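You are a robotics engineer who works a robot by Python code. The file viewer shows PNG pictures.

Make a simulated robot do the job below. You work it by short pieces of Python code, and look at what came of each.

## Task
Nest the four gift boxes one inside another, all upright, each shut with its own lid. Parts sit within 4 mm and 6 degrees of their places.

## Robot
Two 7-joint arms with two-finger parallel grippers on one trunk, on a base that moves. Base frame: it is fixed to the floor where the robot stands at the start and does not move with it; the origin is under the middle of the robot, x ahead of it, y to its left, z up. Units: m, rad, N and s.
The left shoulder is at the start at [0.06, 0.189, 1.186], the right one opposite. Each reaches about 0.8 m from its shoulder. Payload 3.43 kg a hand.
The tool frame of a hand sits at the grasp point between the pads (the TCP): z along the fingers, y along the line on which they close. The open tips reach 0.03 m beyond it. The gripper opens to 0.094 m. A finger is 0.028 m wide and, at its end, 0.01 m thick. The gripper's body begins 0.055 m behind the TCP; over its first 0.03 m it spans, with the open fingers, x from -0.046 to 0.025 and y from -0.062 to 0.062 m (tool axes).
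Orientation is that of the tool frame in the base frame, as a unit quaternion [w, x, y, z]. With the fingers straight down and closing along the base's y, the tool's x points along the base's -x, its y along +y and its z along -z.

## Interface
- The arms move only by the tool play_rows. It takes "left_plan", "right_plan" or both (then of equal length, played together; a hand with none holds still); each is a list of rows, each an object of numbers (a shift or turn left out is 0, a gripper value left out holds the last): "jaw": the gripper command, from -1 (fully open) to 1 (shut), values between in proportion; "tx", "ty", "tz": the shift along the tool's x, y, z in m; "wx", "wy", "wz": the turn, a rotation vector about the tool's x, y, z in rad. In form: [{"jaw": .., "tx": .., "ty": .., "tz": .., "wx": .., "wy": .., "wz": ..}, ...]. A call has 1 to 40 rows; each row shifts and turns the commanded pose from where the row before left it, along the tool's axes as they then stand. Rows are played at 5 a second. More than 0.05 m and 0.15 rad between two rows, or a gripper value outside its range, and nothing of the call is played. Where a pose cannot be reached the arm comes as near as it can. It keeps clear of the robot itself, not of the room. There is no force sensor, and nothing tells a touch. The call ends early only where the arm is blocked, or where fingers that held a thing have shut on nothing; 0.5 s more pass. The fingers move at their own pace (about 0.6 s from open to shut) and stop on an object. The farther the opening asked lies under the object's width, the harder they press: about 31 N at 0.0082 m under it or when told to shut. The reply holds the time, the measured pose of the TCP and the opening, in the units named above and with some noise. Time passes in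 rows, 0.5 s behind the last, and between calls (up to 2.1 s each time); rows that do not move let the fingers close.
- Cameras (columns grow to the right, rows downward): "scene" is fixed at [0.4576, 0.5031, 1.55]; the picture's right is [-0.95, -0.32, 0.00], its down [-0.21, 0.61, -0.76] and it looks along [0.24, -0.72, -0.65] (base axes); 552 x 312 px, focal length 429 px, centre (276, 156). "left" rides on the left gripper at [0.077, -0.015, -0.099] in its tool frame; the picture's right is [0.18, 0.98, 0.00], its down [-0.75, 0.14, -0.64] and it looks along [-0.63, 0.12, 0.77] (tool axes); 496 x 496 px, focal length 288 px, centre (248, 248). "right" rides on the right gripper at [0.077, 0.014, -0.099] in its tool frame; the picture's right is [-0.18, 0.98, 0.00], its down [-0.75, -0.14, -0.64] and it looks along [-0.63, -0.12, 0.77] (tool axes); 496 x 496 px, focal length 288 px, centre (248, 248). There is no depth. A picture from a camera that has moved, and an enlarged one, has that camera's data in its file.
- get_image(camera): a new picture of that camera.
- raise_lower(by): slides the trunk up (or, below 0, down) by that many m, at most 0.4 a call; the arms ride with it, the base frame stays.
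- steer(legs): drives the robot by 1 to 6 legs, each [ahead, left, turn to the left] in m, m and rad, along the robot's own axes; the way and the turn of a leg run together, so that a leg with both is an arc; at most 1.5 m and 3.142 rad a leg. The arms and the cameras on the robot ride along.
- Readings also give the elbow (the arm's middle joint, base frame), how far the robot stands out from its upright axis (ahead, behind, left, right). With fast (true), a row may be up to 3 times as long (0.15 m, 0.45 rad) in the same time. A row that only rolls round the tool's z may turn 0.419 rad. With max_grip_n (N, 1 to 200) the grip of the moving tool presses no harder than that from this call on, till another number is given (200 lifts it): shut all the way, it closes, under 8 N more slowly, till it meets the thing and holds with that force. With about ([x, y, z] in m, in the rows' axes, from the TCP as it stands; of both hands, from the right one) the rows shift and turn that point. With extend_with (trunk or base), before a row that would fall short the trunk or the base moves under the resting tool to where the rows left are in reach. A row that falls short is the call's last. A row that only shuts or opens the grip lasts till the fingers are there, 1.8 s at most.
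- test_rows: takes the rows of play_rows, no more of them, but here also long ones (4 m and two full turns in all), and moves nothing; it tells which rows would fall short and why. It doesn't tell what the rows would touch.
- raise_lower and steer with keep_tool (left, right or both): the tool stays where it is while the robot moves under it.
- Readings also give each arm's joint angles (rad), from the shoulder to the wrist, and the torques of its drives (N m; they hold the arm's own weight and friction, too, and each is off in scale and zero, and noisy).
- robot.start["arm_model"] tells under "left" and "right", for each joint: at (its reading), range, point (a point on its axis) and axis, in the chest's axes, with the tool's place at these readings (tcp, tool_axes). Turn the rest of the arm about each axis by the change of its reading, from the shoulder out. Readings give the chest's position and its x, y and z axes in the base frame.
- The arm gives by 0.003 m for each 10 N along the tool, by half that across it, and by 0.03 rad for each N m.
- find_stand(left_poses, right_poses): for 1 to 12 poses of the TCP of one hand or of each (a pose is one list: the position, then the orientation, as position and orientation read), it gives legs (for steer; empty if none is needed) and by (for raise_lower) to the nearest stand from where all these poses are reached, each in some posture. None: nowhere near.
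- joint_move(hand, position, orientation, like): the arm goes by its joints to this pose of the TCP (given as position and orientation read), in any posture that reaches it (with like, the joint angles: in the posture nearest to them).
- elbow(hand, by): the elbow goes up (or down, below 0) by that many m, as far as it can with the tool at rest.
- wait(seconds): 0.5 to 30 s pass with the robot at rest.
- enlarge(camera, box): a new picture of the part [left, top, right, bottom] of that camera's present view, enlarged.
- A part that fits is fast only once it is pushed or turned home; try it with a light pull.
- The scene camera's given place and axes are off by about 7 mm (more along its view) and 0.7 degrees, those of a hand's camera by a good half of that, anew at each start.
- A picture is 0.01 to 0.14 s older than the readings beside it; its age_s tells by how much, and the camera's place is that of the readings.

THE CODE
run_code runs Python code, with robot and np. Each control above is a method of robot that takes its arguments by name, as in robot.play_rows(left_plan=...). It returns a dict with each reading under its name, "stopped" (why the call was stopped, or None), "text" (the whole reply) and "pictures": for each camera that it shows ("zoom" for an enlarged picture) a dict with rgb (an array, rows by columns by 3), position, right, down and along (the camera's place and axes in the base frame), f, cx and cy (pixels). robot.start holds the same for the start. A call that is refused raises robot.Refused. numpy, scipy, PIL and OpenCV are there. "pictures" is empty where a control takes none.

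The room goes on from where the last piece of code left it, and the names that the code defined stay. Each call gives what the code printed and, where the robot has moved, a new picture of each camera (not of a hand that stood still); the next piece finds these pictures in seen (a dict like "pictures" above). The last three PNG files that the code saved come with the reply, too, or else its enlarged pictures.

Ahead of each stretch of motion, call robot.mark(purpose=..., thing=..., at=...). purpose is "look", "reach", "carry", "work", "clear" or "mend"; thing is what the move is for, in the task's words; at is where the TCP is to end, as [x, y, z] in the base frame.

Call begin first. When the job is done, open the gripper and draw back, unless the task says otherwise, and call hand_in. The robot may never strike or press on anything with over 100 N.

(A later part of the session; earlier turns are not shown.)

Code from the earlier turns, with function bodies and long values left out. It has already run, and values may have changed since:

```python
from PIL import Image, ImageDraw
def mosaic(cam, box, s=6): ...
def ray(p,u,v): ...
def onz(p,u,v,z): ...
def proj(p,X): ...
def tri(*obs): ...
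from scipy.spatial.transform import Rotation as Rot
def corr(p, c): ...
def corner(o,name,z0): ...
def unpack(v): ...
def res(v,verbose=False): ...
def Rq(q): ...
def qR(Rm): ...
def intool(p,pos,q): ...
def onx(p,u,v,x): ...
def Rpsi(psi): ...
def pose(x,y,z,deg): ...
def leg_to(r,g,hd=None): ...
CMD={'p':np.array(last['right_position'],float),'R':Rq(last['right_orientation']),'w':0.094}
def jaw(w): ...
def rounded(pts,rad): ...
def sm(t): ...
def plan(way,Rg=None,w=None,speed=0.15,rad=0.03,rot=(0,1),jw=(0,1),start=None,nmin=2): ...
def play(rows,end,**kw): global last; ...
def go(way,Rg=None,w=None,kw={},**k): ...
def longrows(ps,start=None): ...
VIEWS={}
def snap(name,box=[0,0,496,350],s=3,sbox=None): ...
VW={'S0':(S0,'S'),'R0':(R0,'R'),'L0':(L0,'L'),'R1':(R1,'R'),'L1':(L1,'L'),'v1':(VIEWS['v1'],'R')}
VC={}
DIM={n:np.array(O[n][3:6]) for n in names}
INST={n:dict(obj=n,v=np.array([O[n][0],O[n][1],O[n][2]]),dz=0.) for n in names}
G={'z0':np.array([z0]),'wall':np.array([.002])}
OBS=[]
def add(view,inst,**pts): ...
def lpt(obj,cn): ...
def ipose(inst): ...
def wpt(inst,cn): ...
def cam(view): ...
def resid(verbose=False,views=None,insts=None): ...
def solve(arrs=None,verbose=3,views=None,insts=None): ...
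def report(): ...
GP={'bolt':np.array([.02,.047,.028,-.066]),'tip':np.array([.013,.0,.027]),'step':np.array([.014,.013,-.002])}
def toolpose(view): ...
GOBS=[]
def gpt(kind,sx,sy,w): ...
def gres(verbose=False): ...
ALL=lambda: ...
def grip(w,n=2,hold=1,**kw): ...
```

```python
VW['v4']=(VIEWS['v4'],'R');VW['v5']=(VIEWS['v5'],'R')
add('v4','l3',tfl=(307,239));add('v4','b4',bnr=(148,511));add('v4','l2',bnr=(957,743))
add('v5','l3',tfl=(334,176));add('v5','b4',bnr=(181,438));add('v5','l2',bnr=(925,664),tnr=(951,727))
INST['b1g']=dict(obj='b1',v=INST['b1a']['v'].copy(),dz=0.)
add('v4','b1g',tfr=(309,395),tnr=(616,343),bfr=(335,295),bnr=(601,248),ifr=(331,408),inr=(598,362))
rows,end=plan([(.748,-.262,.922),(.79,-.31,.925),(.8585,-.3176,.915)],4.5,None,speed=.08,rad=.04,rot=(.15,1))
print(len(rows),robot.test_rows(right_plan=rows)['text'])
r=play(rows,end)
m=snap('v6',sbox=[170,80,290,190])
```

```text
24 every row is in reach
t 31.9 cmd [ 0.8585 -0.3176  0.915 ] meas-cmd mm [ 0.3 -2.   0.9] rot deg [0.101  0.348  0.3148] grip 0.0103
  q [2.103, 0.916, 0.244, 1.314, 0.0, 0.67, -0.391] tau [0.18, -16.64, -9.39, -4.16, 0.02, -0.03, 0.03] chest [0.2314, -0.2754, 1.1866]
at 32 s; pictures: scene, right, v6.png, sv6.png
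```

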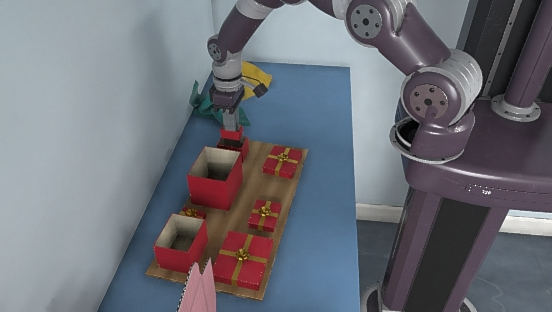

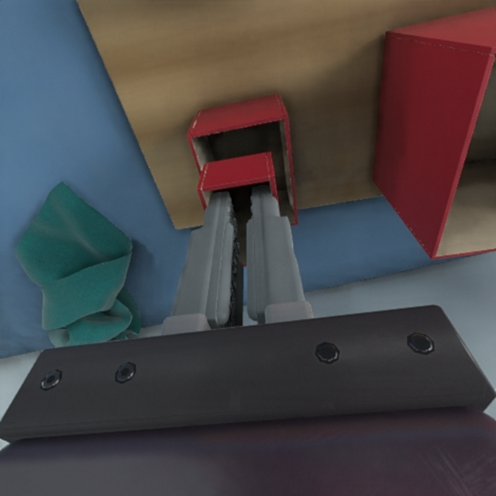

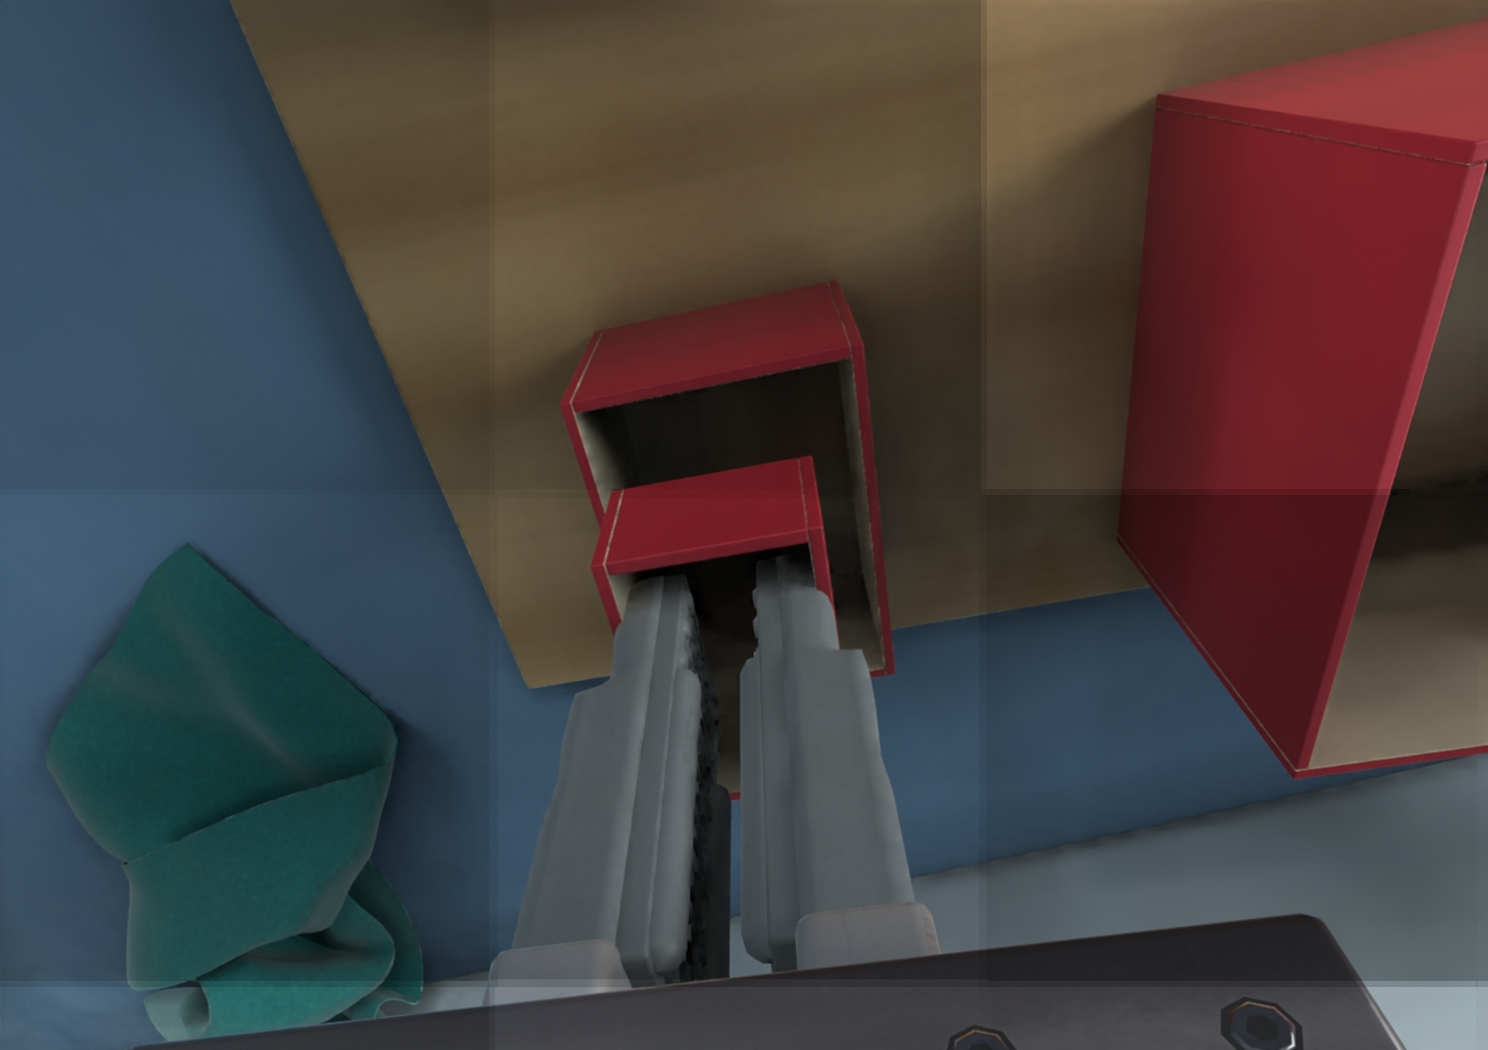

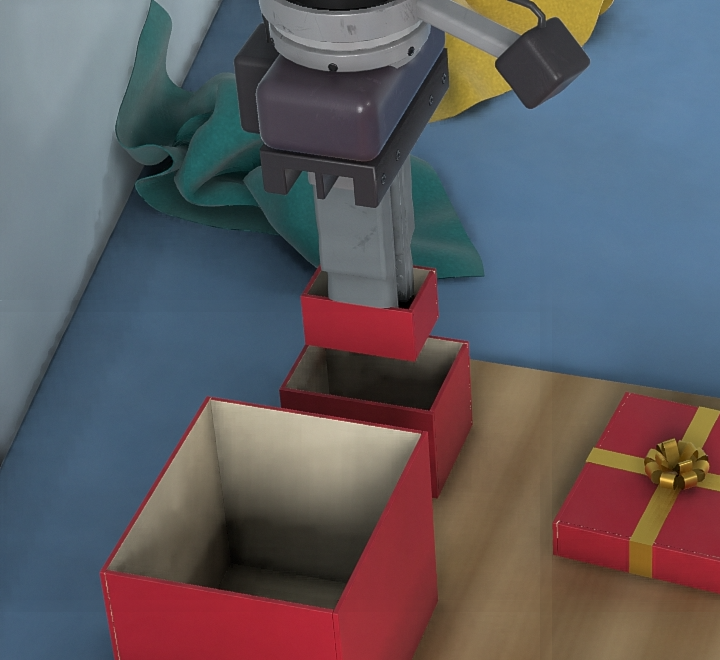

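```python
def reg(n):
    VW[n]=(VIEWS[n],'R');cam(n)
    if 's'+n in VIEWS: VW['s'+n]=(VIEWS['s'+n],'S')
reg('v6')
add('v6','b2',tnr=(561,403),tnl=(864,343),tfl=(895,673),bnr=(595,332),bnl=(837,280),inr=(574,412),inl=(851,358))
add('v6','b4',bnr=(1157,94),tnr=(1474,142),tfr=(1294,779),bfr=(1116,540),ifr=(1309,768))
add('v6','bd',bfr=(528,688))
INST['b1h']=dict(obj='b1',v=np.array([.8585,-.3176,np.radians(-85.5),.874,0,0]))
add('v6','b1h',tfr=(592,567),tnr=(823,527),bfr=(611,492),bnr=(812,456),ifr=(608,576),inr=(809,542))
add('sv6','b1h',tnl=(301,294),tnr=(416,311),bnl=(305,344),bnr=(418,361),tfr=(437,268),bfr=(439,318))
for v in VW: cam(v)
import time;t0=time.time()
c,sd=solve(ALL());print(c,sd[:12],time.time()-t0);report();print(GP)
for v in ['v1','v2','v3','v4','v5','v6']:
    p,Rt=toolpose(v);cm=VIEWS[v]['cmd'];print(v,(p-cm['p'])*1000,np.degrees(Rot.from_matrix(Rt@cm['R'].T).as_rotvec()),VC[v])
```

```text
S0 b4 bnr [ 0.0205 -3.5029]
S0 l2 tnl [-2.3305  2.4665]
R0 l4 tnr [1.6126 3.1368]
L0 l4 tnl [-5.5916 -2.3475]
v1 b1 bfr [-2.9697  1.958 ]
v1 b2 inl [1.6279 6.5163]
v2 b1a ifl [-1.7421  2.9477]
sv6 b1h tnr [-3.3785  0.6174]
119.89208482061784 [0.0015 0.0024 0.0024 0.0014 0.0015 0.0013 0.0001 0.0018 0.0021 0.0012 0.0011 0.0011] 16.782986640930176
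{'S': array([ 0.0003, -0.0011,  0.008 ,  0.0169, -0.0045, -0.0106]), 'R': array([ 0.0007, -0.0028, -0.0006, -0.0001,  0.0039,  0.0012]), 'L': array([-0.0011,  0.0008, -0.0052, -0.0011,  0.0006,  0.0014])} {'z0': array([0.8109]), 'wall': array([0.002])}
b4 [ 93.2324 109.6629  91.6335]
b3 [72.6409 89.3738 69.152 ]
b2 [69.3246 53.322  47.7828]
b1 [33.5073 49.5004 25.8324]
l3 [79.6644 95.4355 18.2411]
l2 [59.3677 75.6714 16.1441]
l4 [ 99.3402 115.852   19.6313]
bd [244.8542 478.7065  -7.0173]
l1 [55.6113 39.3656 14.4346]
b4 [ 0.8375 -0.1736  0.0898] 5.14
b3 [0.8246 0.0211 0.0874] 5.01
b2 [ 0.8585 -0.3171  0.0874] 5.01
b1 [ 0.7159 -0.2268  0.0846] 4.85
l3 [ 0.7208 -0.3236  0.0041] 0.23
l2 [ 0.6991 -0.1308  0.0926] 5.31
l4 [ 0.6993 -0.0003  0.0906] 5.19
bd [ 0.7754 -0.1587  0.0903] 5.18
l1 [ 0.8549 -0.0686 -0.0065] -0.37
b1a [ 0.7439 -0.2388  0.0796] 4.56
b1g [ 0.7438 -0.2382  0.0761] 4.36
b1h [ 0.859  -0.3184 -1.4829  0.8769  0.0096  0.0023] -84.96
{'bolt': array([ 0.0247,  0.0393,  0.0216, -0.0673]), 'tip': array([0.0139, 0.0009, 0.0268]), 'step': array([ 0.0146,  0.0145, -0.0031])}
v1 [ 0.0492  0.175  -0.7159] [-0.1327 -0.159   0.0391] [-0.0001 -0.0005  0.0008 -0.      0.0006  0.    ]
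v2 [0.266  0.3181 0.001 ] [ 0.0447  0.3365 -0.2111] [-0.0001  0.0007  0.0007 -0.0009 -0.001   0.0006]
v3 [-0.2563 -0.0362 -0.6099] [-0.0059  0.362  -0.1412] [-0.0003 -0.0007  0.0008  0.0002 -0.0016  0.0009]
v4 [-0.0403  0.2526 -0.5682] [ 0.2017 -0.0419 -0.1658] [ 0.0003  0.0002 -0.0002 -0.0001  0.0002 -0.0001]
v5 [ 0.2208 -0.1206 -0.0366] [ 0.251  -0.1073 -0.1279] [-0.0003  0.0003 -0.001  -0.0007  0.0006 -0.0011]
v6 [ 0.5069 -1.2248  1.2993] [0.1002 0.3548 0.2316] [-0.0002 -0.0001 -0.0007  0.0013  0.0004 -0.    ]
at 32 s; pictures: none, as the robot has not moved
```

```python
robot.mark(purpose='carry',thing='smallest gift box',at=[0.858,-0.3164,0.8515])
r=go([(.858,-.3164,.90),(.858,-.3164,.8515)],4.5,None,speed=.04,rad=.01)
m=snap('v7',box=[100,60,348,308],s=4,sbox=[190,100,282,190])
```

```text
t 33.8 cmd [ 0.858  -0.3164  0.8515] meas-cmd mm [-0.3 -1.8  2.6] rot deg [-0.119   0.11   -0.0287] grip 0.0103
  q [2.1, 1.063, 0.271, 1.227, -0.003, 0.579, -0.379] tau [-1.03, -15.23, -7.48, -2.94, 0.13, -0.06, 0.0] chest [0.2303, -0.2757, 1.1867]
at 34 s; pictures: scene, right, v7.png, sv7.png
```

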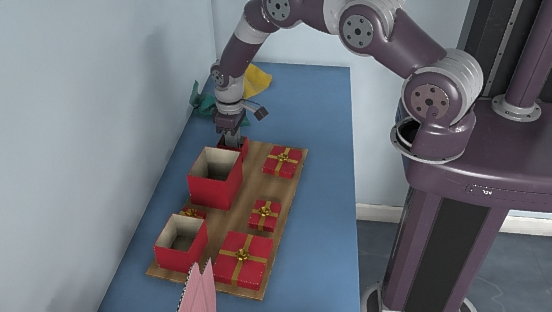

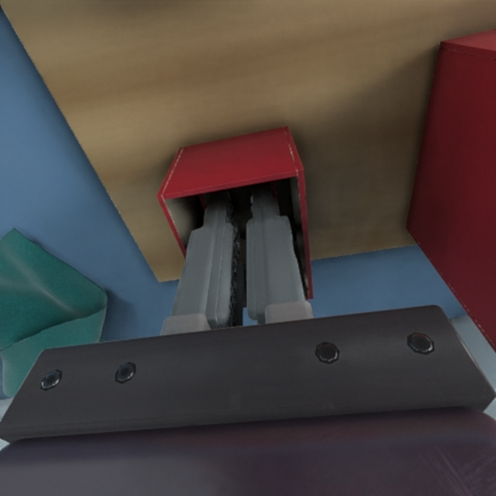

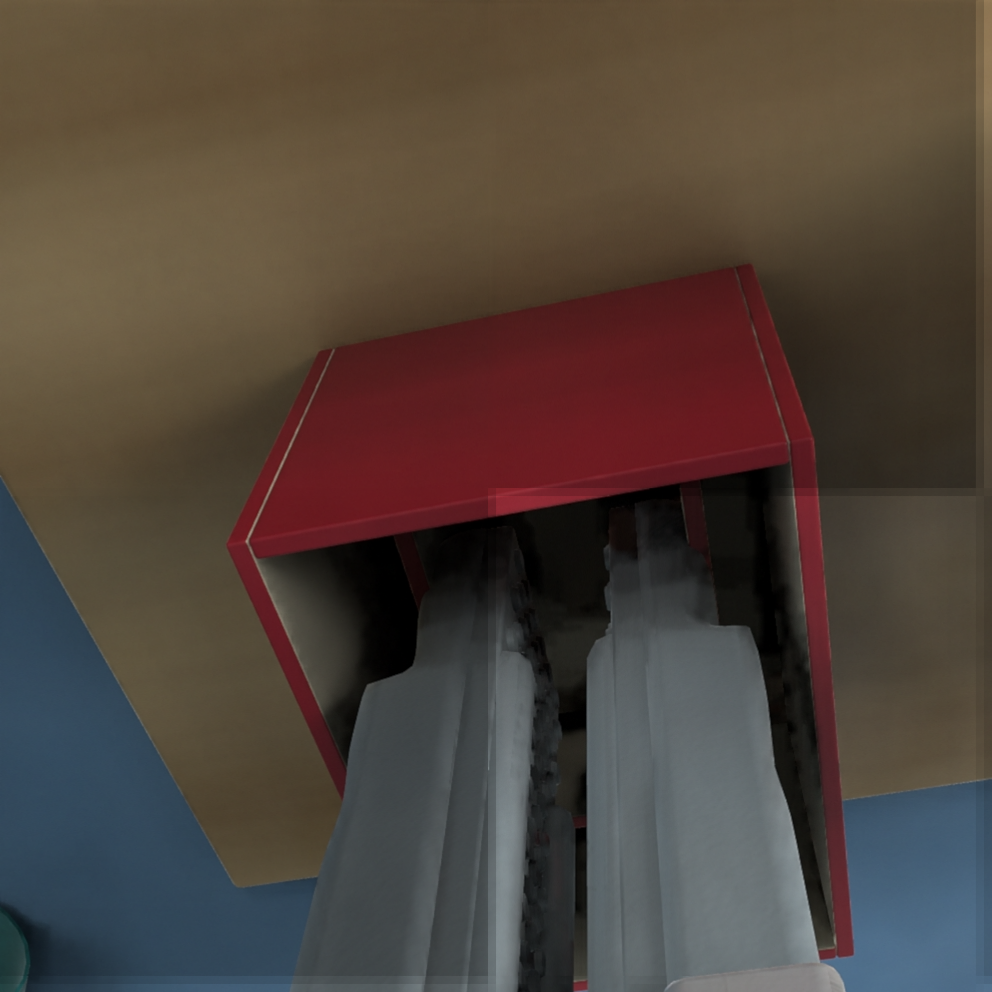

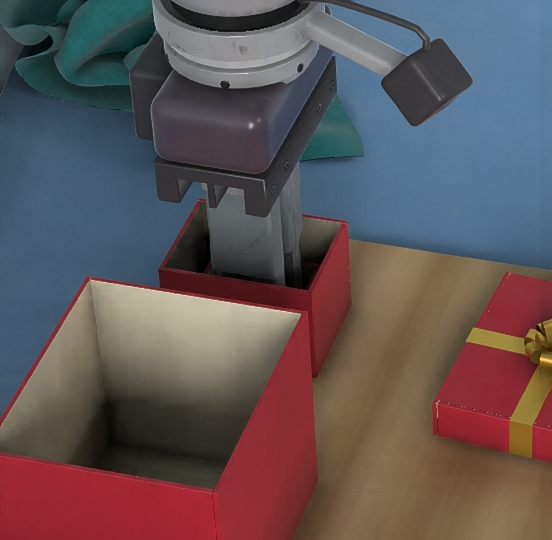

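```python
reg('v7')
add('v7','b2',tnr=(227,545),tnl=(814,437),tfl=(854,956),bnr=(319,351),bnl=(752,263),inr=(255,559),inl=(791,461))
add('v7','bd',bfr=(236,889))
robot.mark(purpose='clear',thing='smallest gift box',at=[0.858,-0.3164,0.95])
r=grip(0.002,n=1,hold=0)
print(r['text'])
if r['right_grip_width']<0.006:
    r=go([(.858,-.3164,.93),(.866,-.306,.955)],15,None,speed=.08,rad=.02,rot=(.5,1))
    m=snap('v8',box=[60,30,390,280],s=4,sbox=[190,100,282,190])
```

```text
t 34.9 cmd [ 0.858  -0.3164  0.8515] meas-cmd mm [-0.1 -1.4  0. ] rot deg [-0.0045  0.1145 -0.1433] grip 0.0026
  q [2.1, 1.066, 0.272, 1.227, -0.005, 0.578, -0.374] tau [0.18, -17.07, -8.93, -3.6, -0.04, 0.0, 0.0] chest [0.2313, -0.2753, 1.1852]
time: 34.9
left_position: [0.0638, 0.0305, 1.1627]
left_orientation: [0.0, 0.782, -0.623, -0.001]
left_grip_width: 0.0941
left_joint angles: [-0.325, -0.079, 0.258, 2.0, 0.002, 0.96, 0.323]
left_joint torques: [0.4, -6.31, -7.33, -4.61, 0.02, 0.01, 0.02]
left_elbow: [0.0375, -0.2102, 1.4968]
right_position: [0.8579, -0.3178, 0.8515]
right_orientation: [-0.001, -0.038, 0.999, 0.0]
right_grip_width: 0.0026
right_joint angles: [2.1, 1.066, 0.272, 1.227, -0.005, 0.578, -0.374]
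right_joint torques: [0.18, -17.07, -8.93, -3.6, -0.04, 0.0, 0.0]
right_elbow: [0.6893, -0.2638, 1.2661]
right joints allow a turn about the tool's z of: [3.316, -2.618]
trunk travel left (down, up): [-0.758, 0.232]
robot x, y, heading: [0.2284, -0.2729, 1.803]
stands out: [0.385, 0.262, 0.27, 0.658]
chest position: [0.2313, -0.2753, 1.1852]
chest axes: [[-0.2242, 0.9745, 0.0007], [-0.9745, -0.2242, 0.0016], [0.0018, -0.0003, 1.0]]
t 36.8 cmd [ 0.866 -0.306  0.955] meas-cmd mm [ 0.5 -0.6  1.5] rot deg [ 0.0987  0.1286 -0.0532] grip 0.0026
  q [2.075, 0.841, 0.227, 1.328, -0.002, 0.745, -0.538] tau [0.43, -15.44, -9.34, -4.71, 0.04, -0.02, 0.05] chest [0.2313, -0.2753, 1.1852]
at 37 s; pictures: scene, right, v8.png, sv8.png
```

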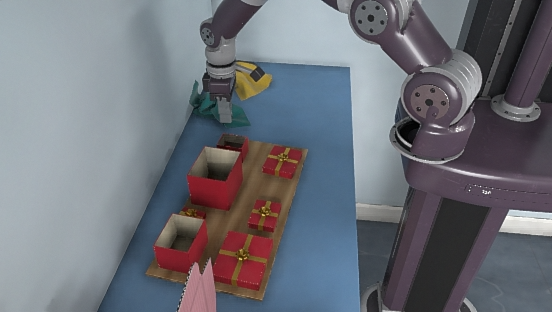

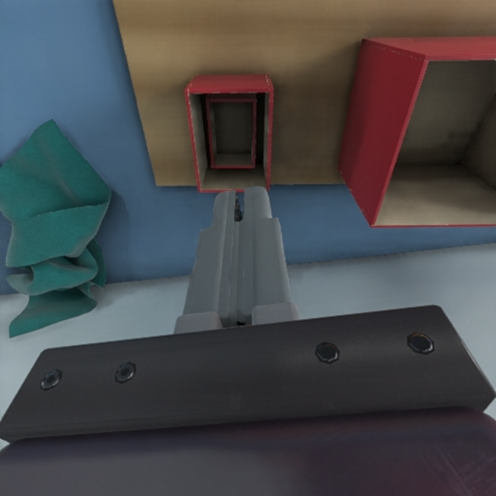

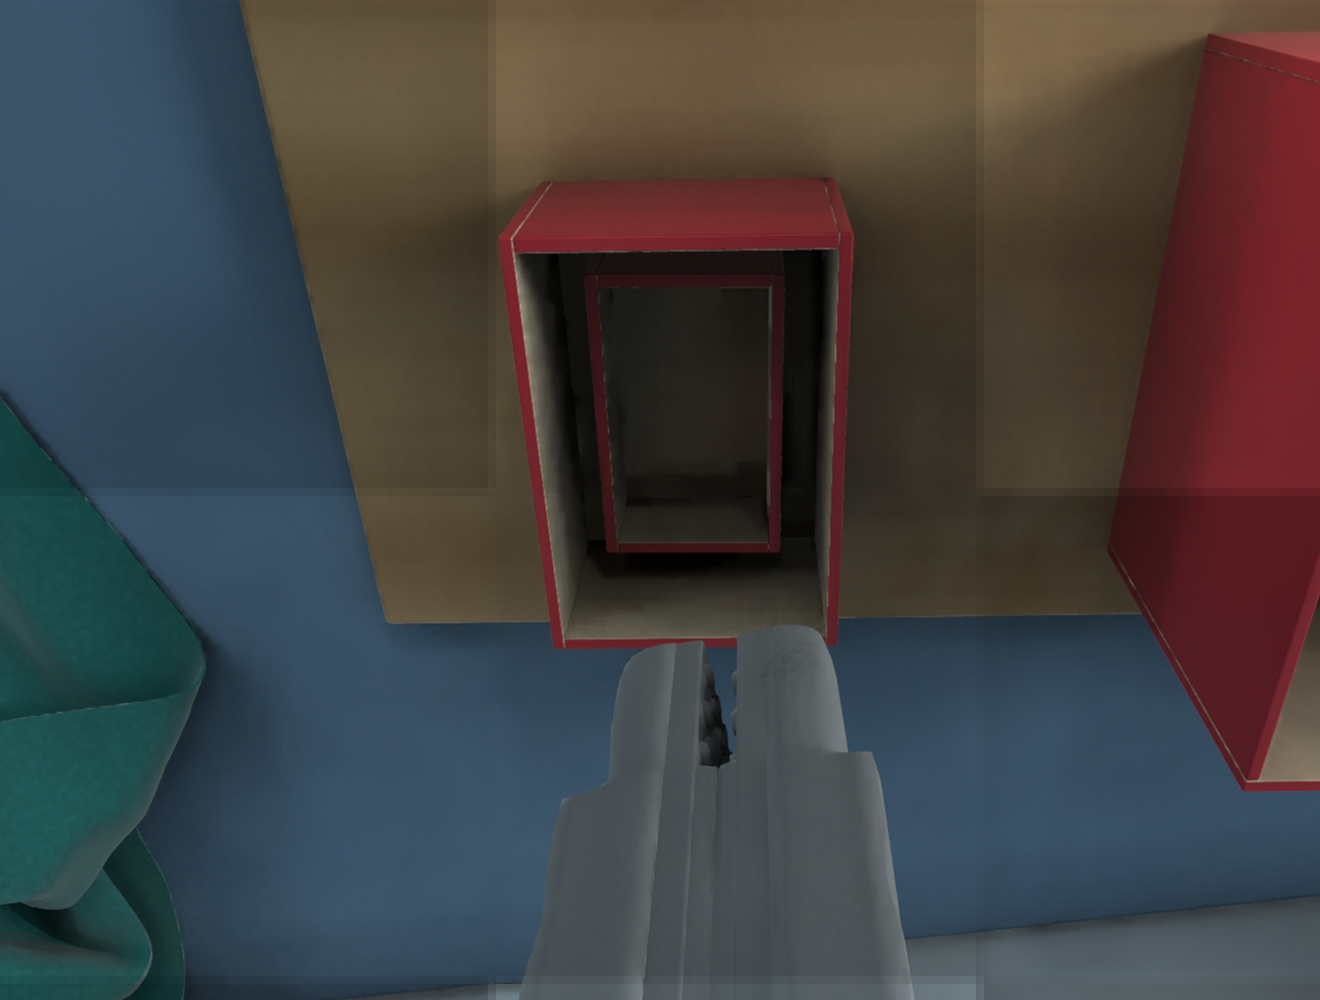

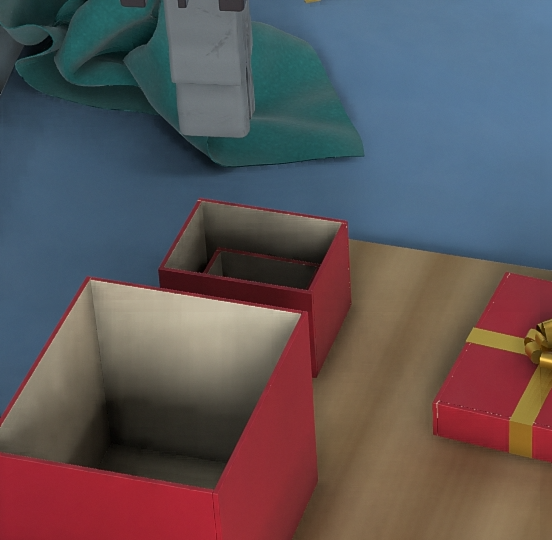

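```python
reg('v8')
add('v8','b2',tnr=(498,238),tnl=(854,233),tfl=(838,644),tfr=(554,649),bnr=(542,182),bnl=(836,177),inr=(515,254),inl=(838,248),ifr=(564,639))
add('v8','bd',bfr=(387,624));add('v8','b4',bnr=(1208,34),bfr=(1107,550),tfr=(1244,792),ifr=(1259,780))
INST['b1p']=dict(obj='b1',v=np.array([.8585,-.3176,np.radians(-85.5)]),dz=.002)
add('v8','b1p',tfr=(584,275),tnr=(785,274),tnl=(780,552),tfl=(607,553),ifr=(598,289),inr=(772,288),inl=(769,543),ifl=(617,543))
add('sv8','b1p',tfl=(216,248))
c,sd=solve([INST['b1p']['v'],VC['v7'],VC['v8']],views=['v7','v8','sv8']);print(c,INST['b1p'],INST['b2'],np.degrees(INST['b1p']['v'][2]))
robot.mark(purpose='reach',thing='lid of the smallest box',at=[0.855,-0.069,0.857])
rows,end=plan([(.868,-.27,.975),(.858,-.10,.975),(.855,-.069,.95)],89.6,0.046,speed=.12,rad=.05,jw=(.2,.7))
print(len(rows),robot.test_rows(right_plan=rows)['text'])
r=play(rows,end)
m=snap('v9',sbox=[150,130,260,250])
```

```text
34.00833388591333 {'obj': 'b1', 'v': array([ 0.8586, -0.3174, -1.4954]), 'dz': 0.002} {'obj': 'b2', 'v': array([ 0.8585, -0.3171,  0.0874]), 'dz': 0.0} -85.67885945387434
14 every row is in reach
t 40.0 cmd [ 0.855 -0.069  0.95 ] meas-cmd mm [-0.1 -1.   0.1] rot deg [ 0.0011  0.3242 -0.4104] grip 0.0462
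  q [1.571, 0.787, 0.279, 1.393, 0.002, 0.686, -1.333] tau [-0.01, -15.12, -9.4, -4.43, 0.04, 0.05, 0.07] chest [0.2318, -0.2747, 1.1859]
at 40 s; pictures: scene, right, v9.png, sv9.png
```

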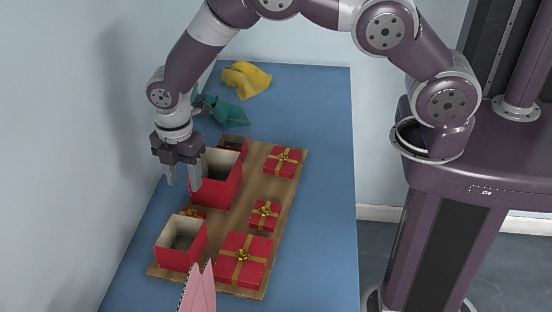

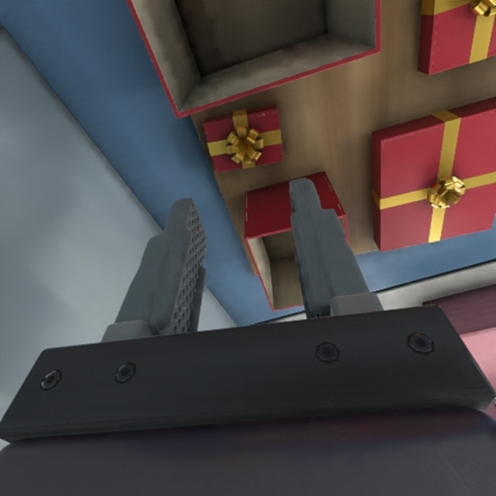

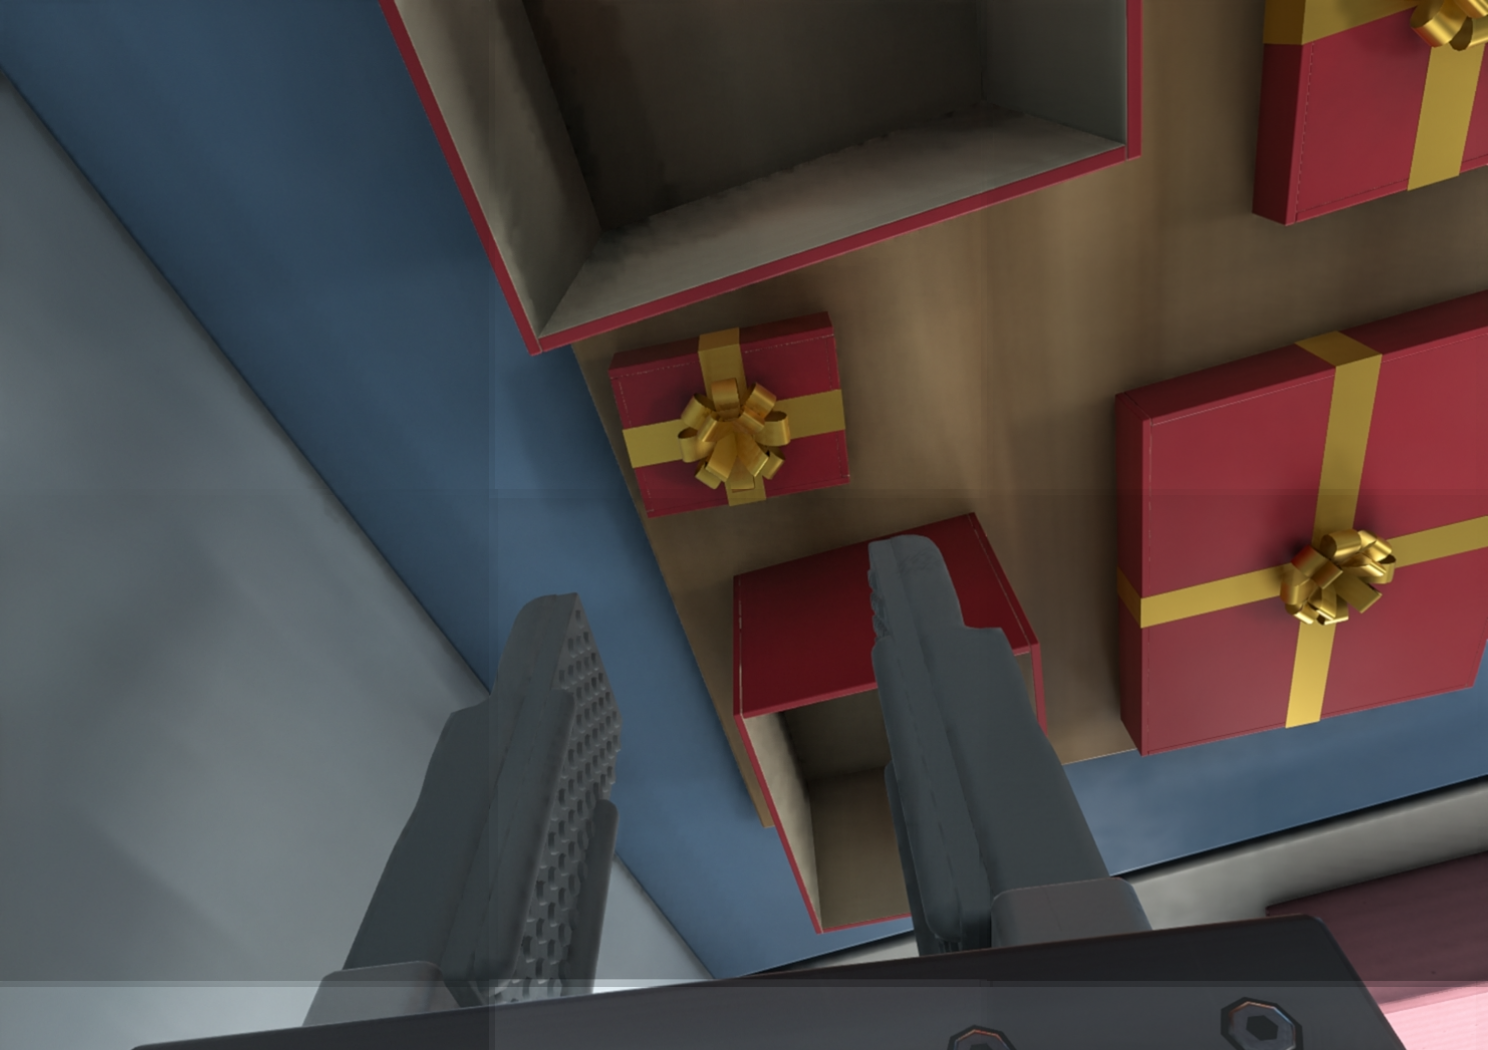

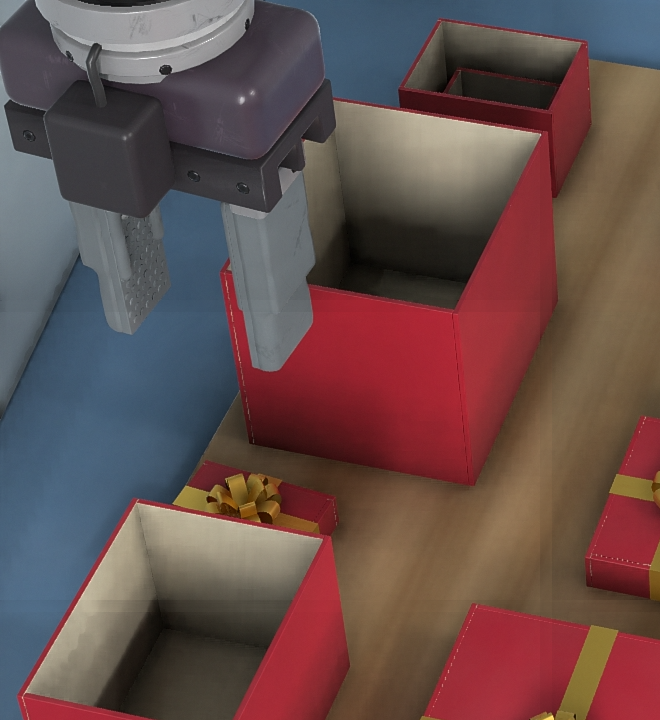

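```python
reg('v9')
add('v9','l1',tfr=(608,371),tnr=(833,327),tnl=(850,483),tfl=(645,518),bfr=(614,353),bnr=(828,311))
add('v9','b4',tfl=(531,355),tnl=(1141,157),ifl=(538,339),inl=(1126,145))
add('v9','l2',tfl=(1287,226),bfl=(1253,211))
add('v9','l4',bfr=(1115,395),tfr=(1143,418),tfl=(1142,755),bfl=(1121,719),tnl=(1474,686))
add('v9','b3',bfr=(734,576),bnr=(975,513),tfr=(734,713),tnr=(1039,642),tfl=(818,933))
for k,sx,sy,uv in [('bo',-1,-1,(28.5,135.5)),('bi',-1,1,(194,175.5)),('bo',-1,1,(243,187.5))]: GOBS.append(('sv9','v9',k,sx,sy,.046,uv))
OBS[:]=[o for o in OBS if (o[0],o[1],o[2]) not in [('L0','l4','tnl'),('v1','b2','inl')]]
c,sd=solve(ALL());print(c,sd[:12]);report();print(GP)
Q=cam('v9');zt1=G['z0'][0]+DIM['l1'][2]
print('bow extents',onz(Q,679,445,zt1+.007),onz(Q,790,428,zt1+.007))
# bow height: top of lid 2's bow in the low side views
for v,uv,i in [('R0',(700,278),'l2'),('R1',(400,260),'l2'),('S0',(772,494),'l2'),('S0',(640,746),'l4'),('R1',(718,302),'l4')]:
    p=ipose(i)[0]+[0,0,DIM[i][2]]
    print(v,uv,[ (h,proj(cam(v),p+[0,0,h]).round(0)) for h in (0,.01,.015,.02)])
Z=mosaic('right',[400,150,483,233],s=6);Z2=mosaic('right',[203,100,286,183],s=6)
Image.fromarray(np.hstack([Z['rgb'],Z2['rgb']])).resize((1494,747),Image.LANCZOS).save('a.png')
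```

```text
S0 b4 bnr [ 0.0924 -3.6923]
S0 l2 tnl [-2.4055  2.641 ]
S0 l2 tfr [-2.5294 -1.6142]
R0 l4 tnr [1.5319 2.9206]
v1 b1 bfr [-3.1141  1.9636]
v2 b1a ifl [-1.7255  3.425 ]
sv6 b1h tnr [-3.489   0.6552]
129.94286210813942 [0.0014 0.0023 0.0022 0.0012 0.0013 0.0012 0.0001 0.0018 0.0021 0.001  0.001  0.001 ]
{'S': array([ 0.0007, -0.0015,  0.0078,  0.0162, -0.0048, -0.0111]), 'R': array([ 0.0007, -0.003 , -0.0005,  0.    ,  0.0043,  0.0012]), 'L': array([-0.0007,  0.0008, -0.0052, -0.0006,  0.0006,  0.0013])} {'z0': array([0.8106]), 'wall': array([0.002])}
b4 [ 93.1051 109.9484  91.692 ]
b3 [73.0861 89.4654 69.0539]
b2 [69.4519 53.5204 47.5634]
b1 [33.5689 49.636  25.8559]
l3 [79.6985 95.373  18.208 ]
l2 [59.4665 75.695  16.1498]
l4 [ 99.5929 115.67    19.6181]
bd [244.8851 478.7532  -7.0135]
l1 [56.0121 39.5559 13.7755]
b4 [ 0.8372 -0.1733  0.09  ] 5.16
b3 [0.8245 0.0213 0.0881] 5.05
b2 [ 0.8586 -0.3168  0.09  ] 5.16
b1 [ 0.7157 -0.2266  0.0851] 4.88
l3 [ 0.7207 -0.3234  0.0045] 0.26
l2 [ 0.6989 -0.1306  0.0926] 5.3
l4 [ 0.699  -0.0001  0.0915] 5.24
bd [ 0.7752 -0.1585  0.0907] 5.2
l1 [ 0.8552 -0.069  -0.0184] -1.05
b1a [ 0.7437 -0.2386  0.0801] 4.59
b1g [ 0.7436 -0.238   0.0765] 4.38
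b1h [ 0.859  -0.3181 -1.4819  0.8766  0.0096  0.0028] -84.9
b1p [ 0.8585 -0.3171 -1.494 ] -85.6
{'bolt': array([ 0.0247,  0.0394,  0.0216, -0.0671]), 'tip': array([0.0139, 0.0009, 0.0271]), 'step': array([ 0.0146,  0.0145, -0.0029])}
bow extents [ 0.869  -0.0702  0.8314] [ 0.8408 -0.0689  0.8314]
R0 (700, 278) [(0, array([696., 237.])), (0.01, array([700., 256.])), (0.015, array([702., 266.])), (0.02, array([704., 276.]))]
R1 (400, 260) [(0, array([403., 223.])), (0.01, array([401., 242.])), (0.015, array([400., 252.])), (0.02, array([399., 262.]))]
S0 (772, 494) [(0, array([774., 534.])), (0.01, array([774., 516.])), (0.015, array([773., 507.])), (0.02, array([773., 497.]))]
S0 (640, 746) [(0, array([641., 793.])), (0.01, array([640., 775.])), (0.015, array([639., 765.])), (0.02, array([638., 756.]))]
R1 (718, 302) [(0, array([718., 263.])), (0.01, array([720., 283.])), (0.015, array([721., 293.])), (0.02, array([722., 303.]))]
at 40 s; pictures: a.png
```

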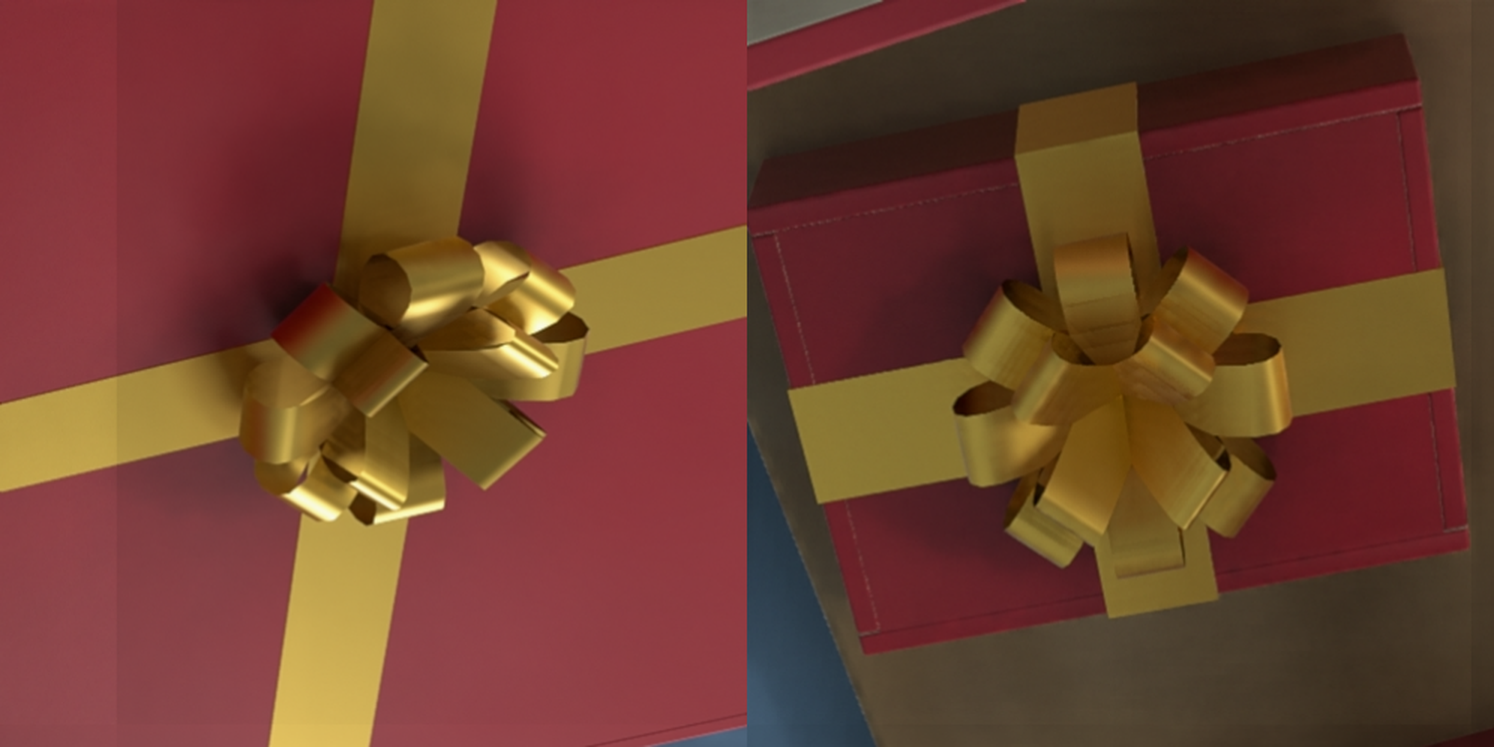

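```python
p,Rt=toolpose('v9');print((p-CMD['p'])*1000,np.degrees(Rot.from_matrix(Rt@CMD['R'].T).as_rotvec()))
robot.mark(purpose='reach',thing='lid of the smallest box',at=[0.855,-0.069,0.8562])
r=go([(.855,-.0688,.8562)],89.2,0.04,speed=.06)
if not r['stopped']:
    r=grip(0.0,n=1,hold=0,max_grip_n=14)
m=snap('v10',box=[100,60,348,308],s=4,sbox=[150,160,242,250])
```

```text
[-0.0936  0.7294 -0.2466] [ 0.0251  0.2906 -0.3002]
t 41.9 cmd [ 0.855  -0.0688  0.8562] meas-cmd mm [ 0.  -1.4  2.7] rot deg [ 0.0827  0.2425 -0.0104] grip 0.0403
  q [1.574, 0.997, 0.326, 1.276, 0.005, 0.543, -1.34] tau [0.35, -15.84, -8.82, -3.65, -0.02, -0.05, 0.01] chest [0.2318, -0.2746, 1.1859]
t 43.3 cmd [ 0.855  -0.0688  0.8562] meas-cmd mm [ 0.  -1.4  0.5] rot deg [ 0.0827  0.2425 -0.0104] grip 0.024
  q [1.573, 0.997, 0.328, 1.276, 0.007, 0.543, -1.339] tau [0.46, -16.71, -8.72, -3.48, 0.08, -0.12, 0.0] chest [0.2318, -0.2747, 1.1859]
at 43 s; pictures: scene, right, v10.png, sv10.png
```

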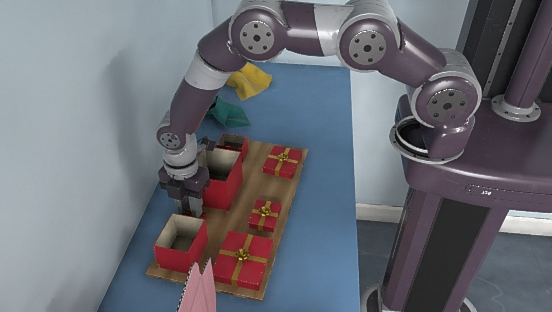

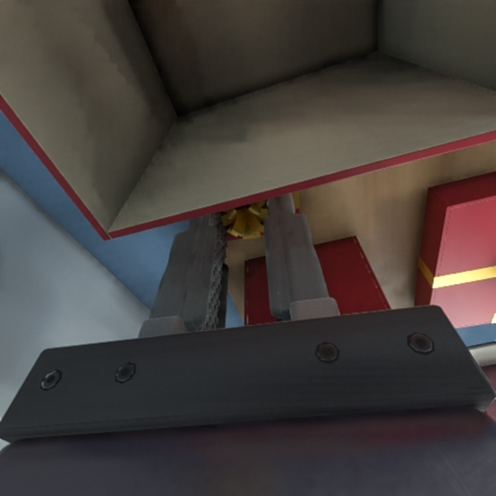

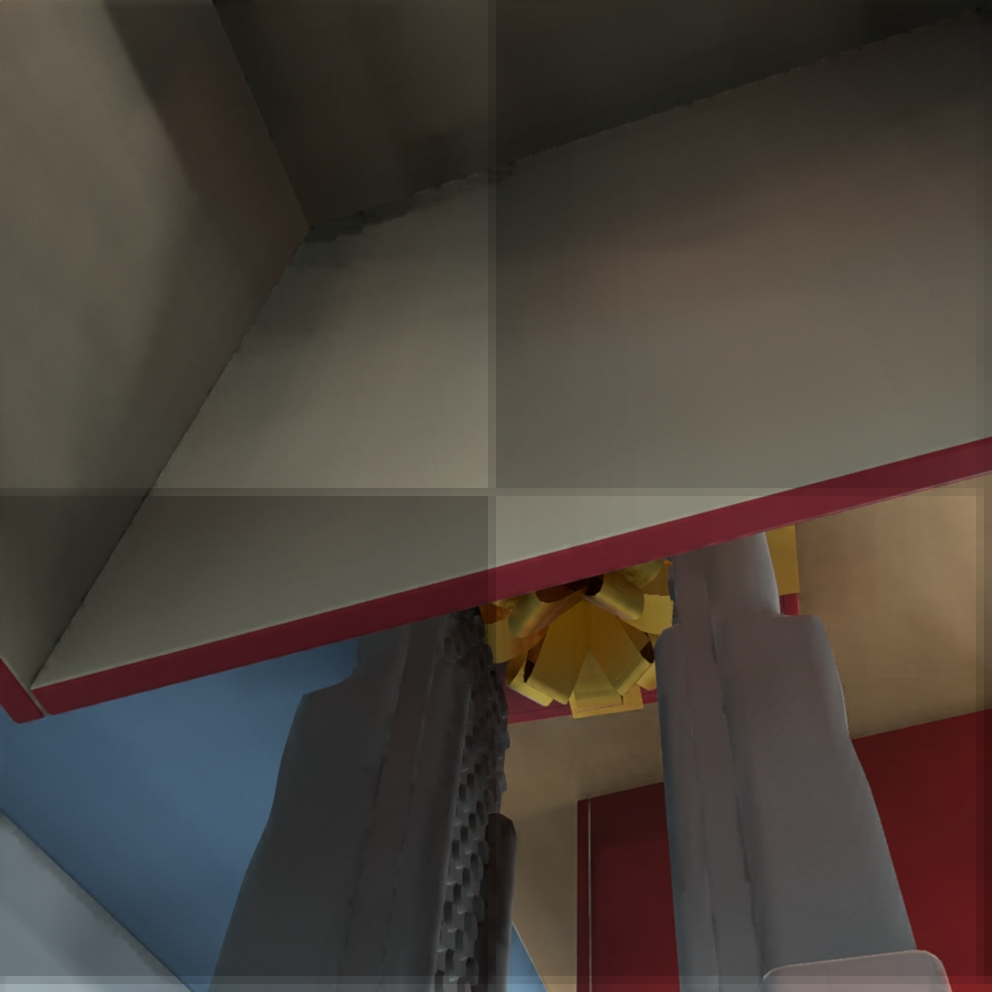

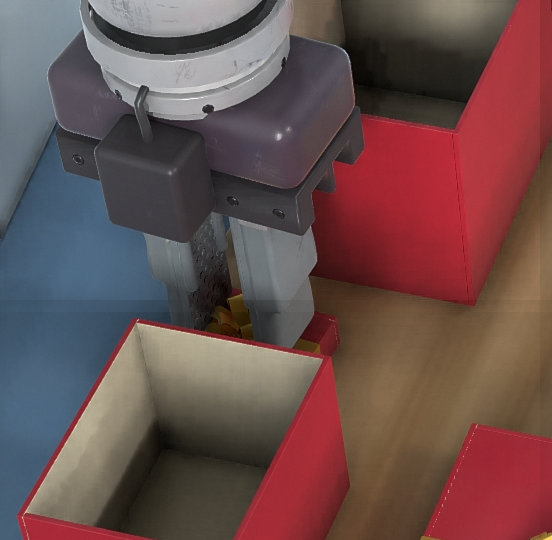

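```python
robot.mark(purpose='carry',thing='lid of the smallest box',at=[0.8585,-0.3171,0.872])
rows,end=plan([(.855,-.0688,.975),(.858,-.3164,.975),(.858,-.3164,.916)],94.5,None,speed=.11,rad=[.035,.055],rot=(.25,.8))
print(len(rows),robot.test_rows(right_plan=rows)['text'])
r=play(rows,end)
m=snap('v11',box=[140,70,340,280],s=6,sbox=[190,100,282,190])
```

```text
18 every row is in reach
t 47.2 cmd [ 0.858  -0.3164  0.916 ] meas-cmd mm [ 1.  -1.  -0.9] rot deg [ 0.2398  0.0905 -0.2038] grip 0.024
  q [2.101, 0.892, 0.297, 1.283, 0.003, 0.672, -1.951] tau [0.31, -16.74, -9.25, -4.05, 0.01, -0.07, 0.04] chest [0.2319, -0.276, 1.1848]
at 47 s; pictures: scene, right, v11.png, sv11.png
```

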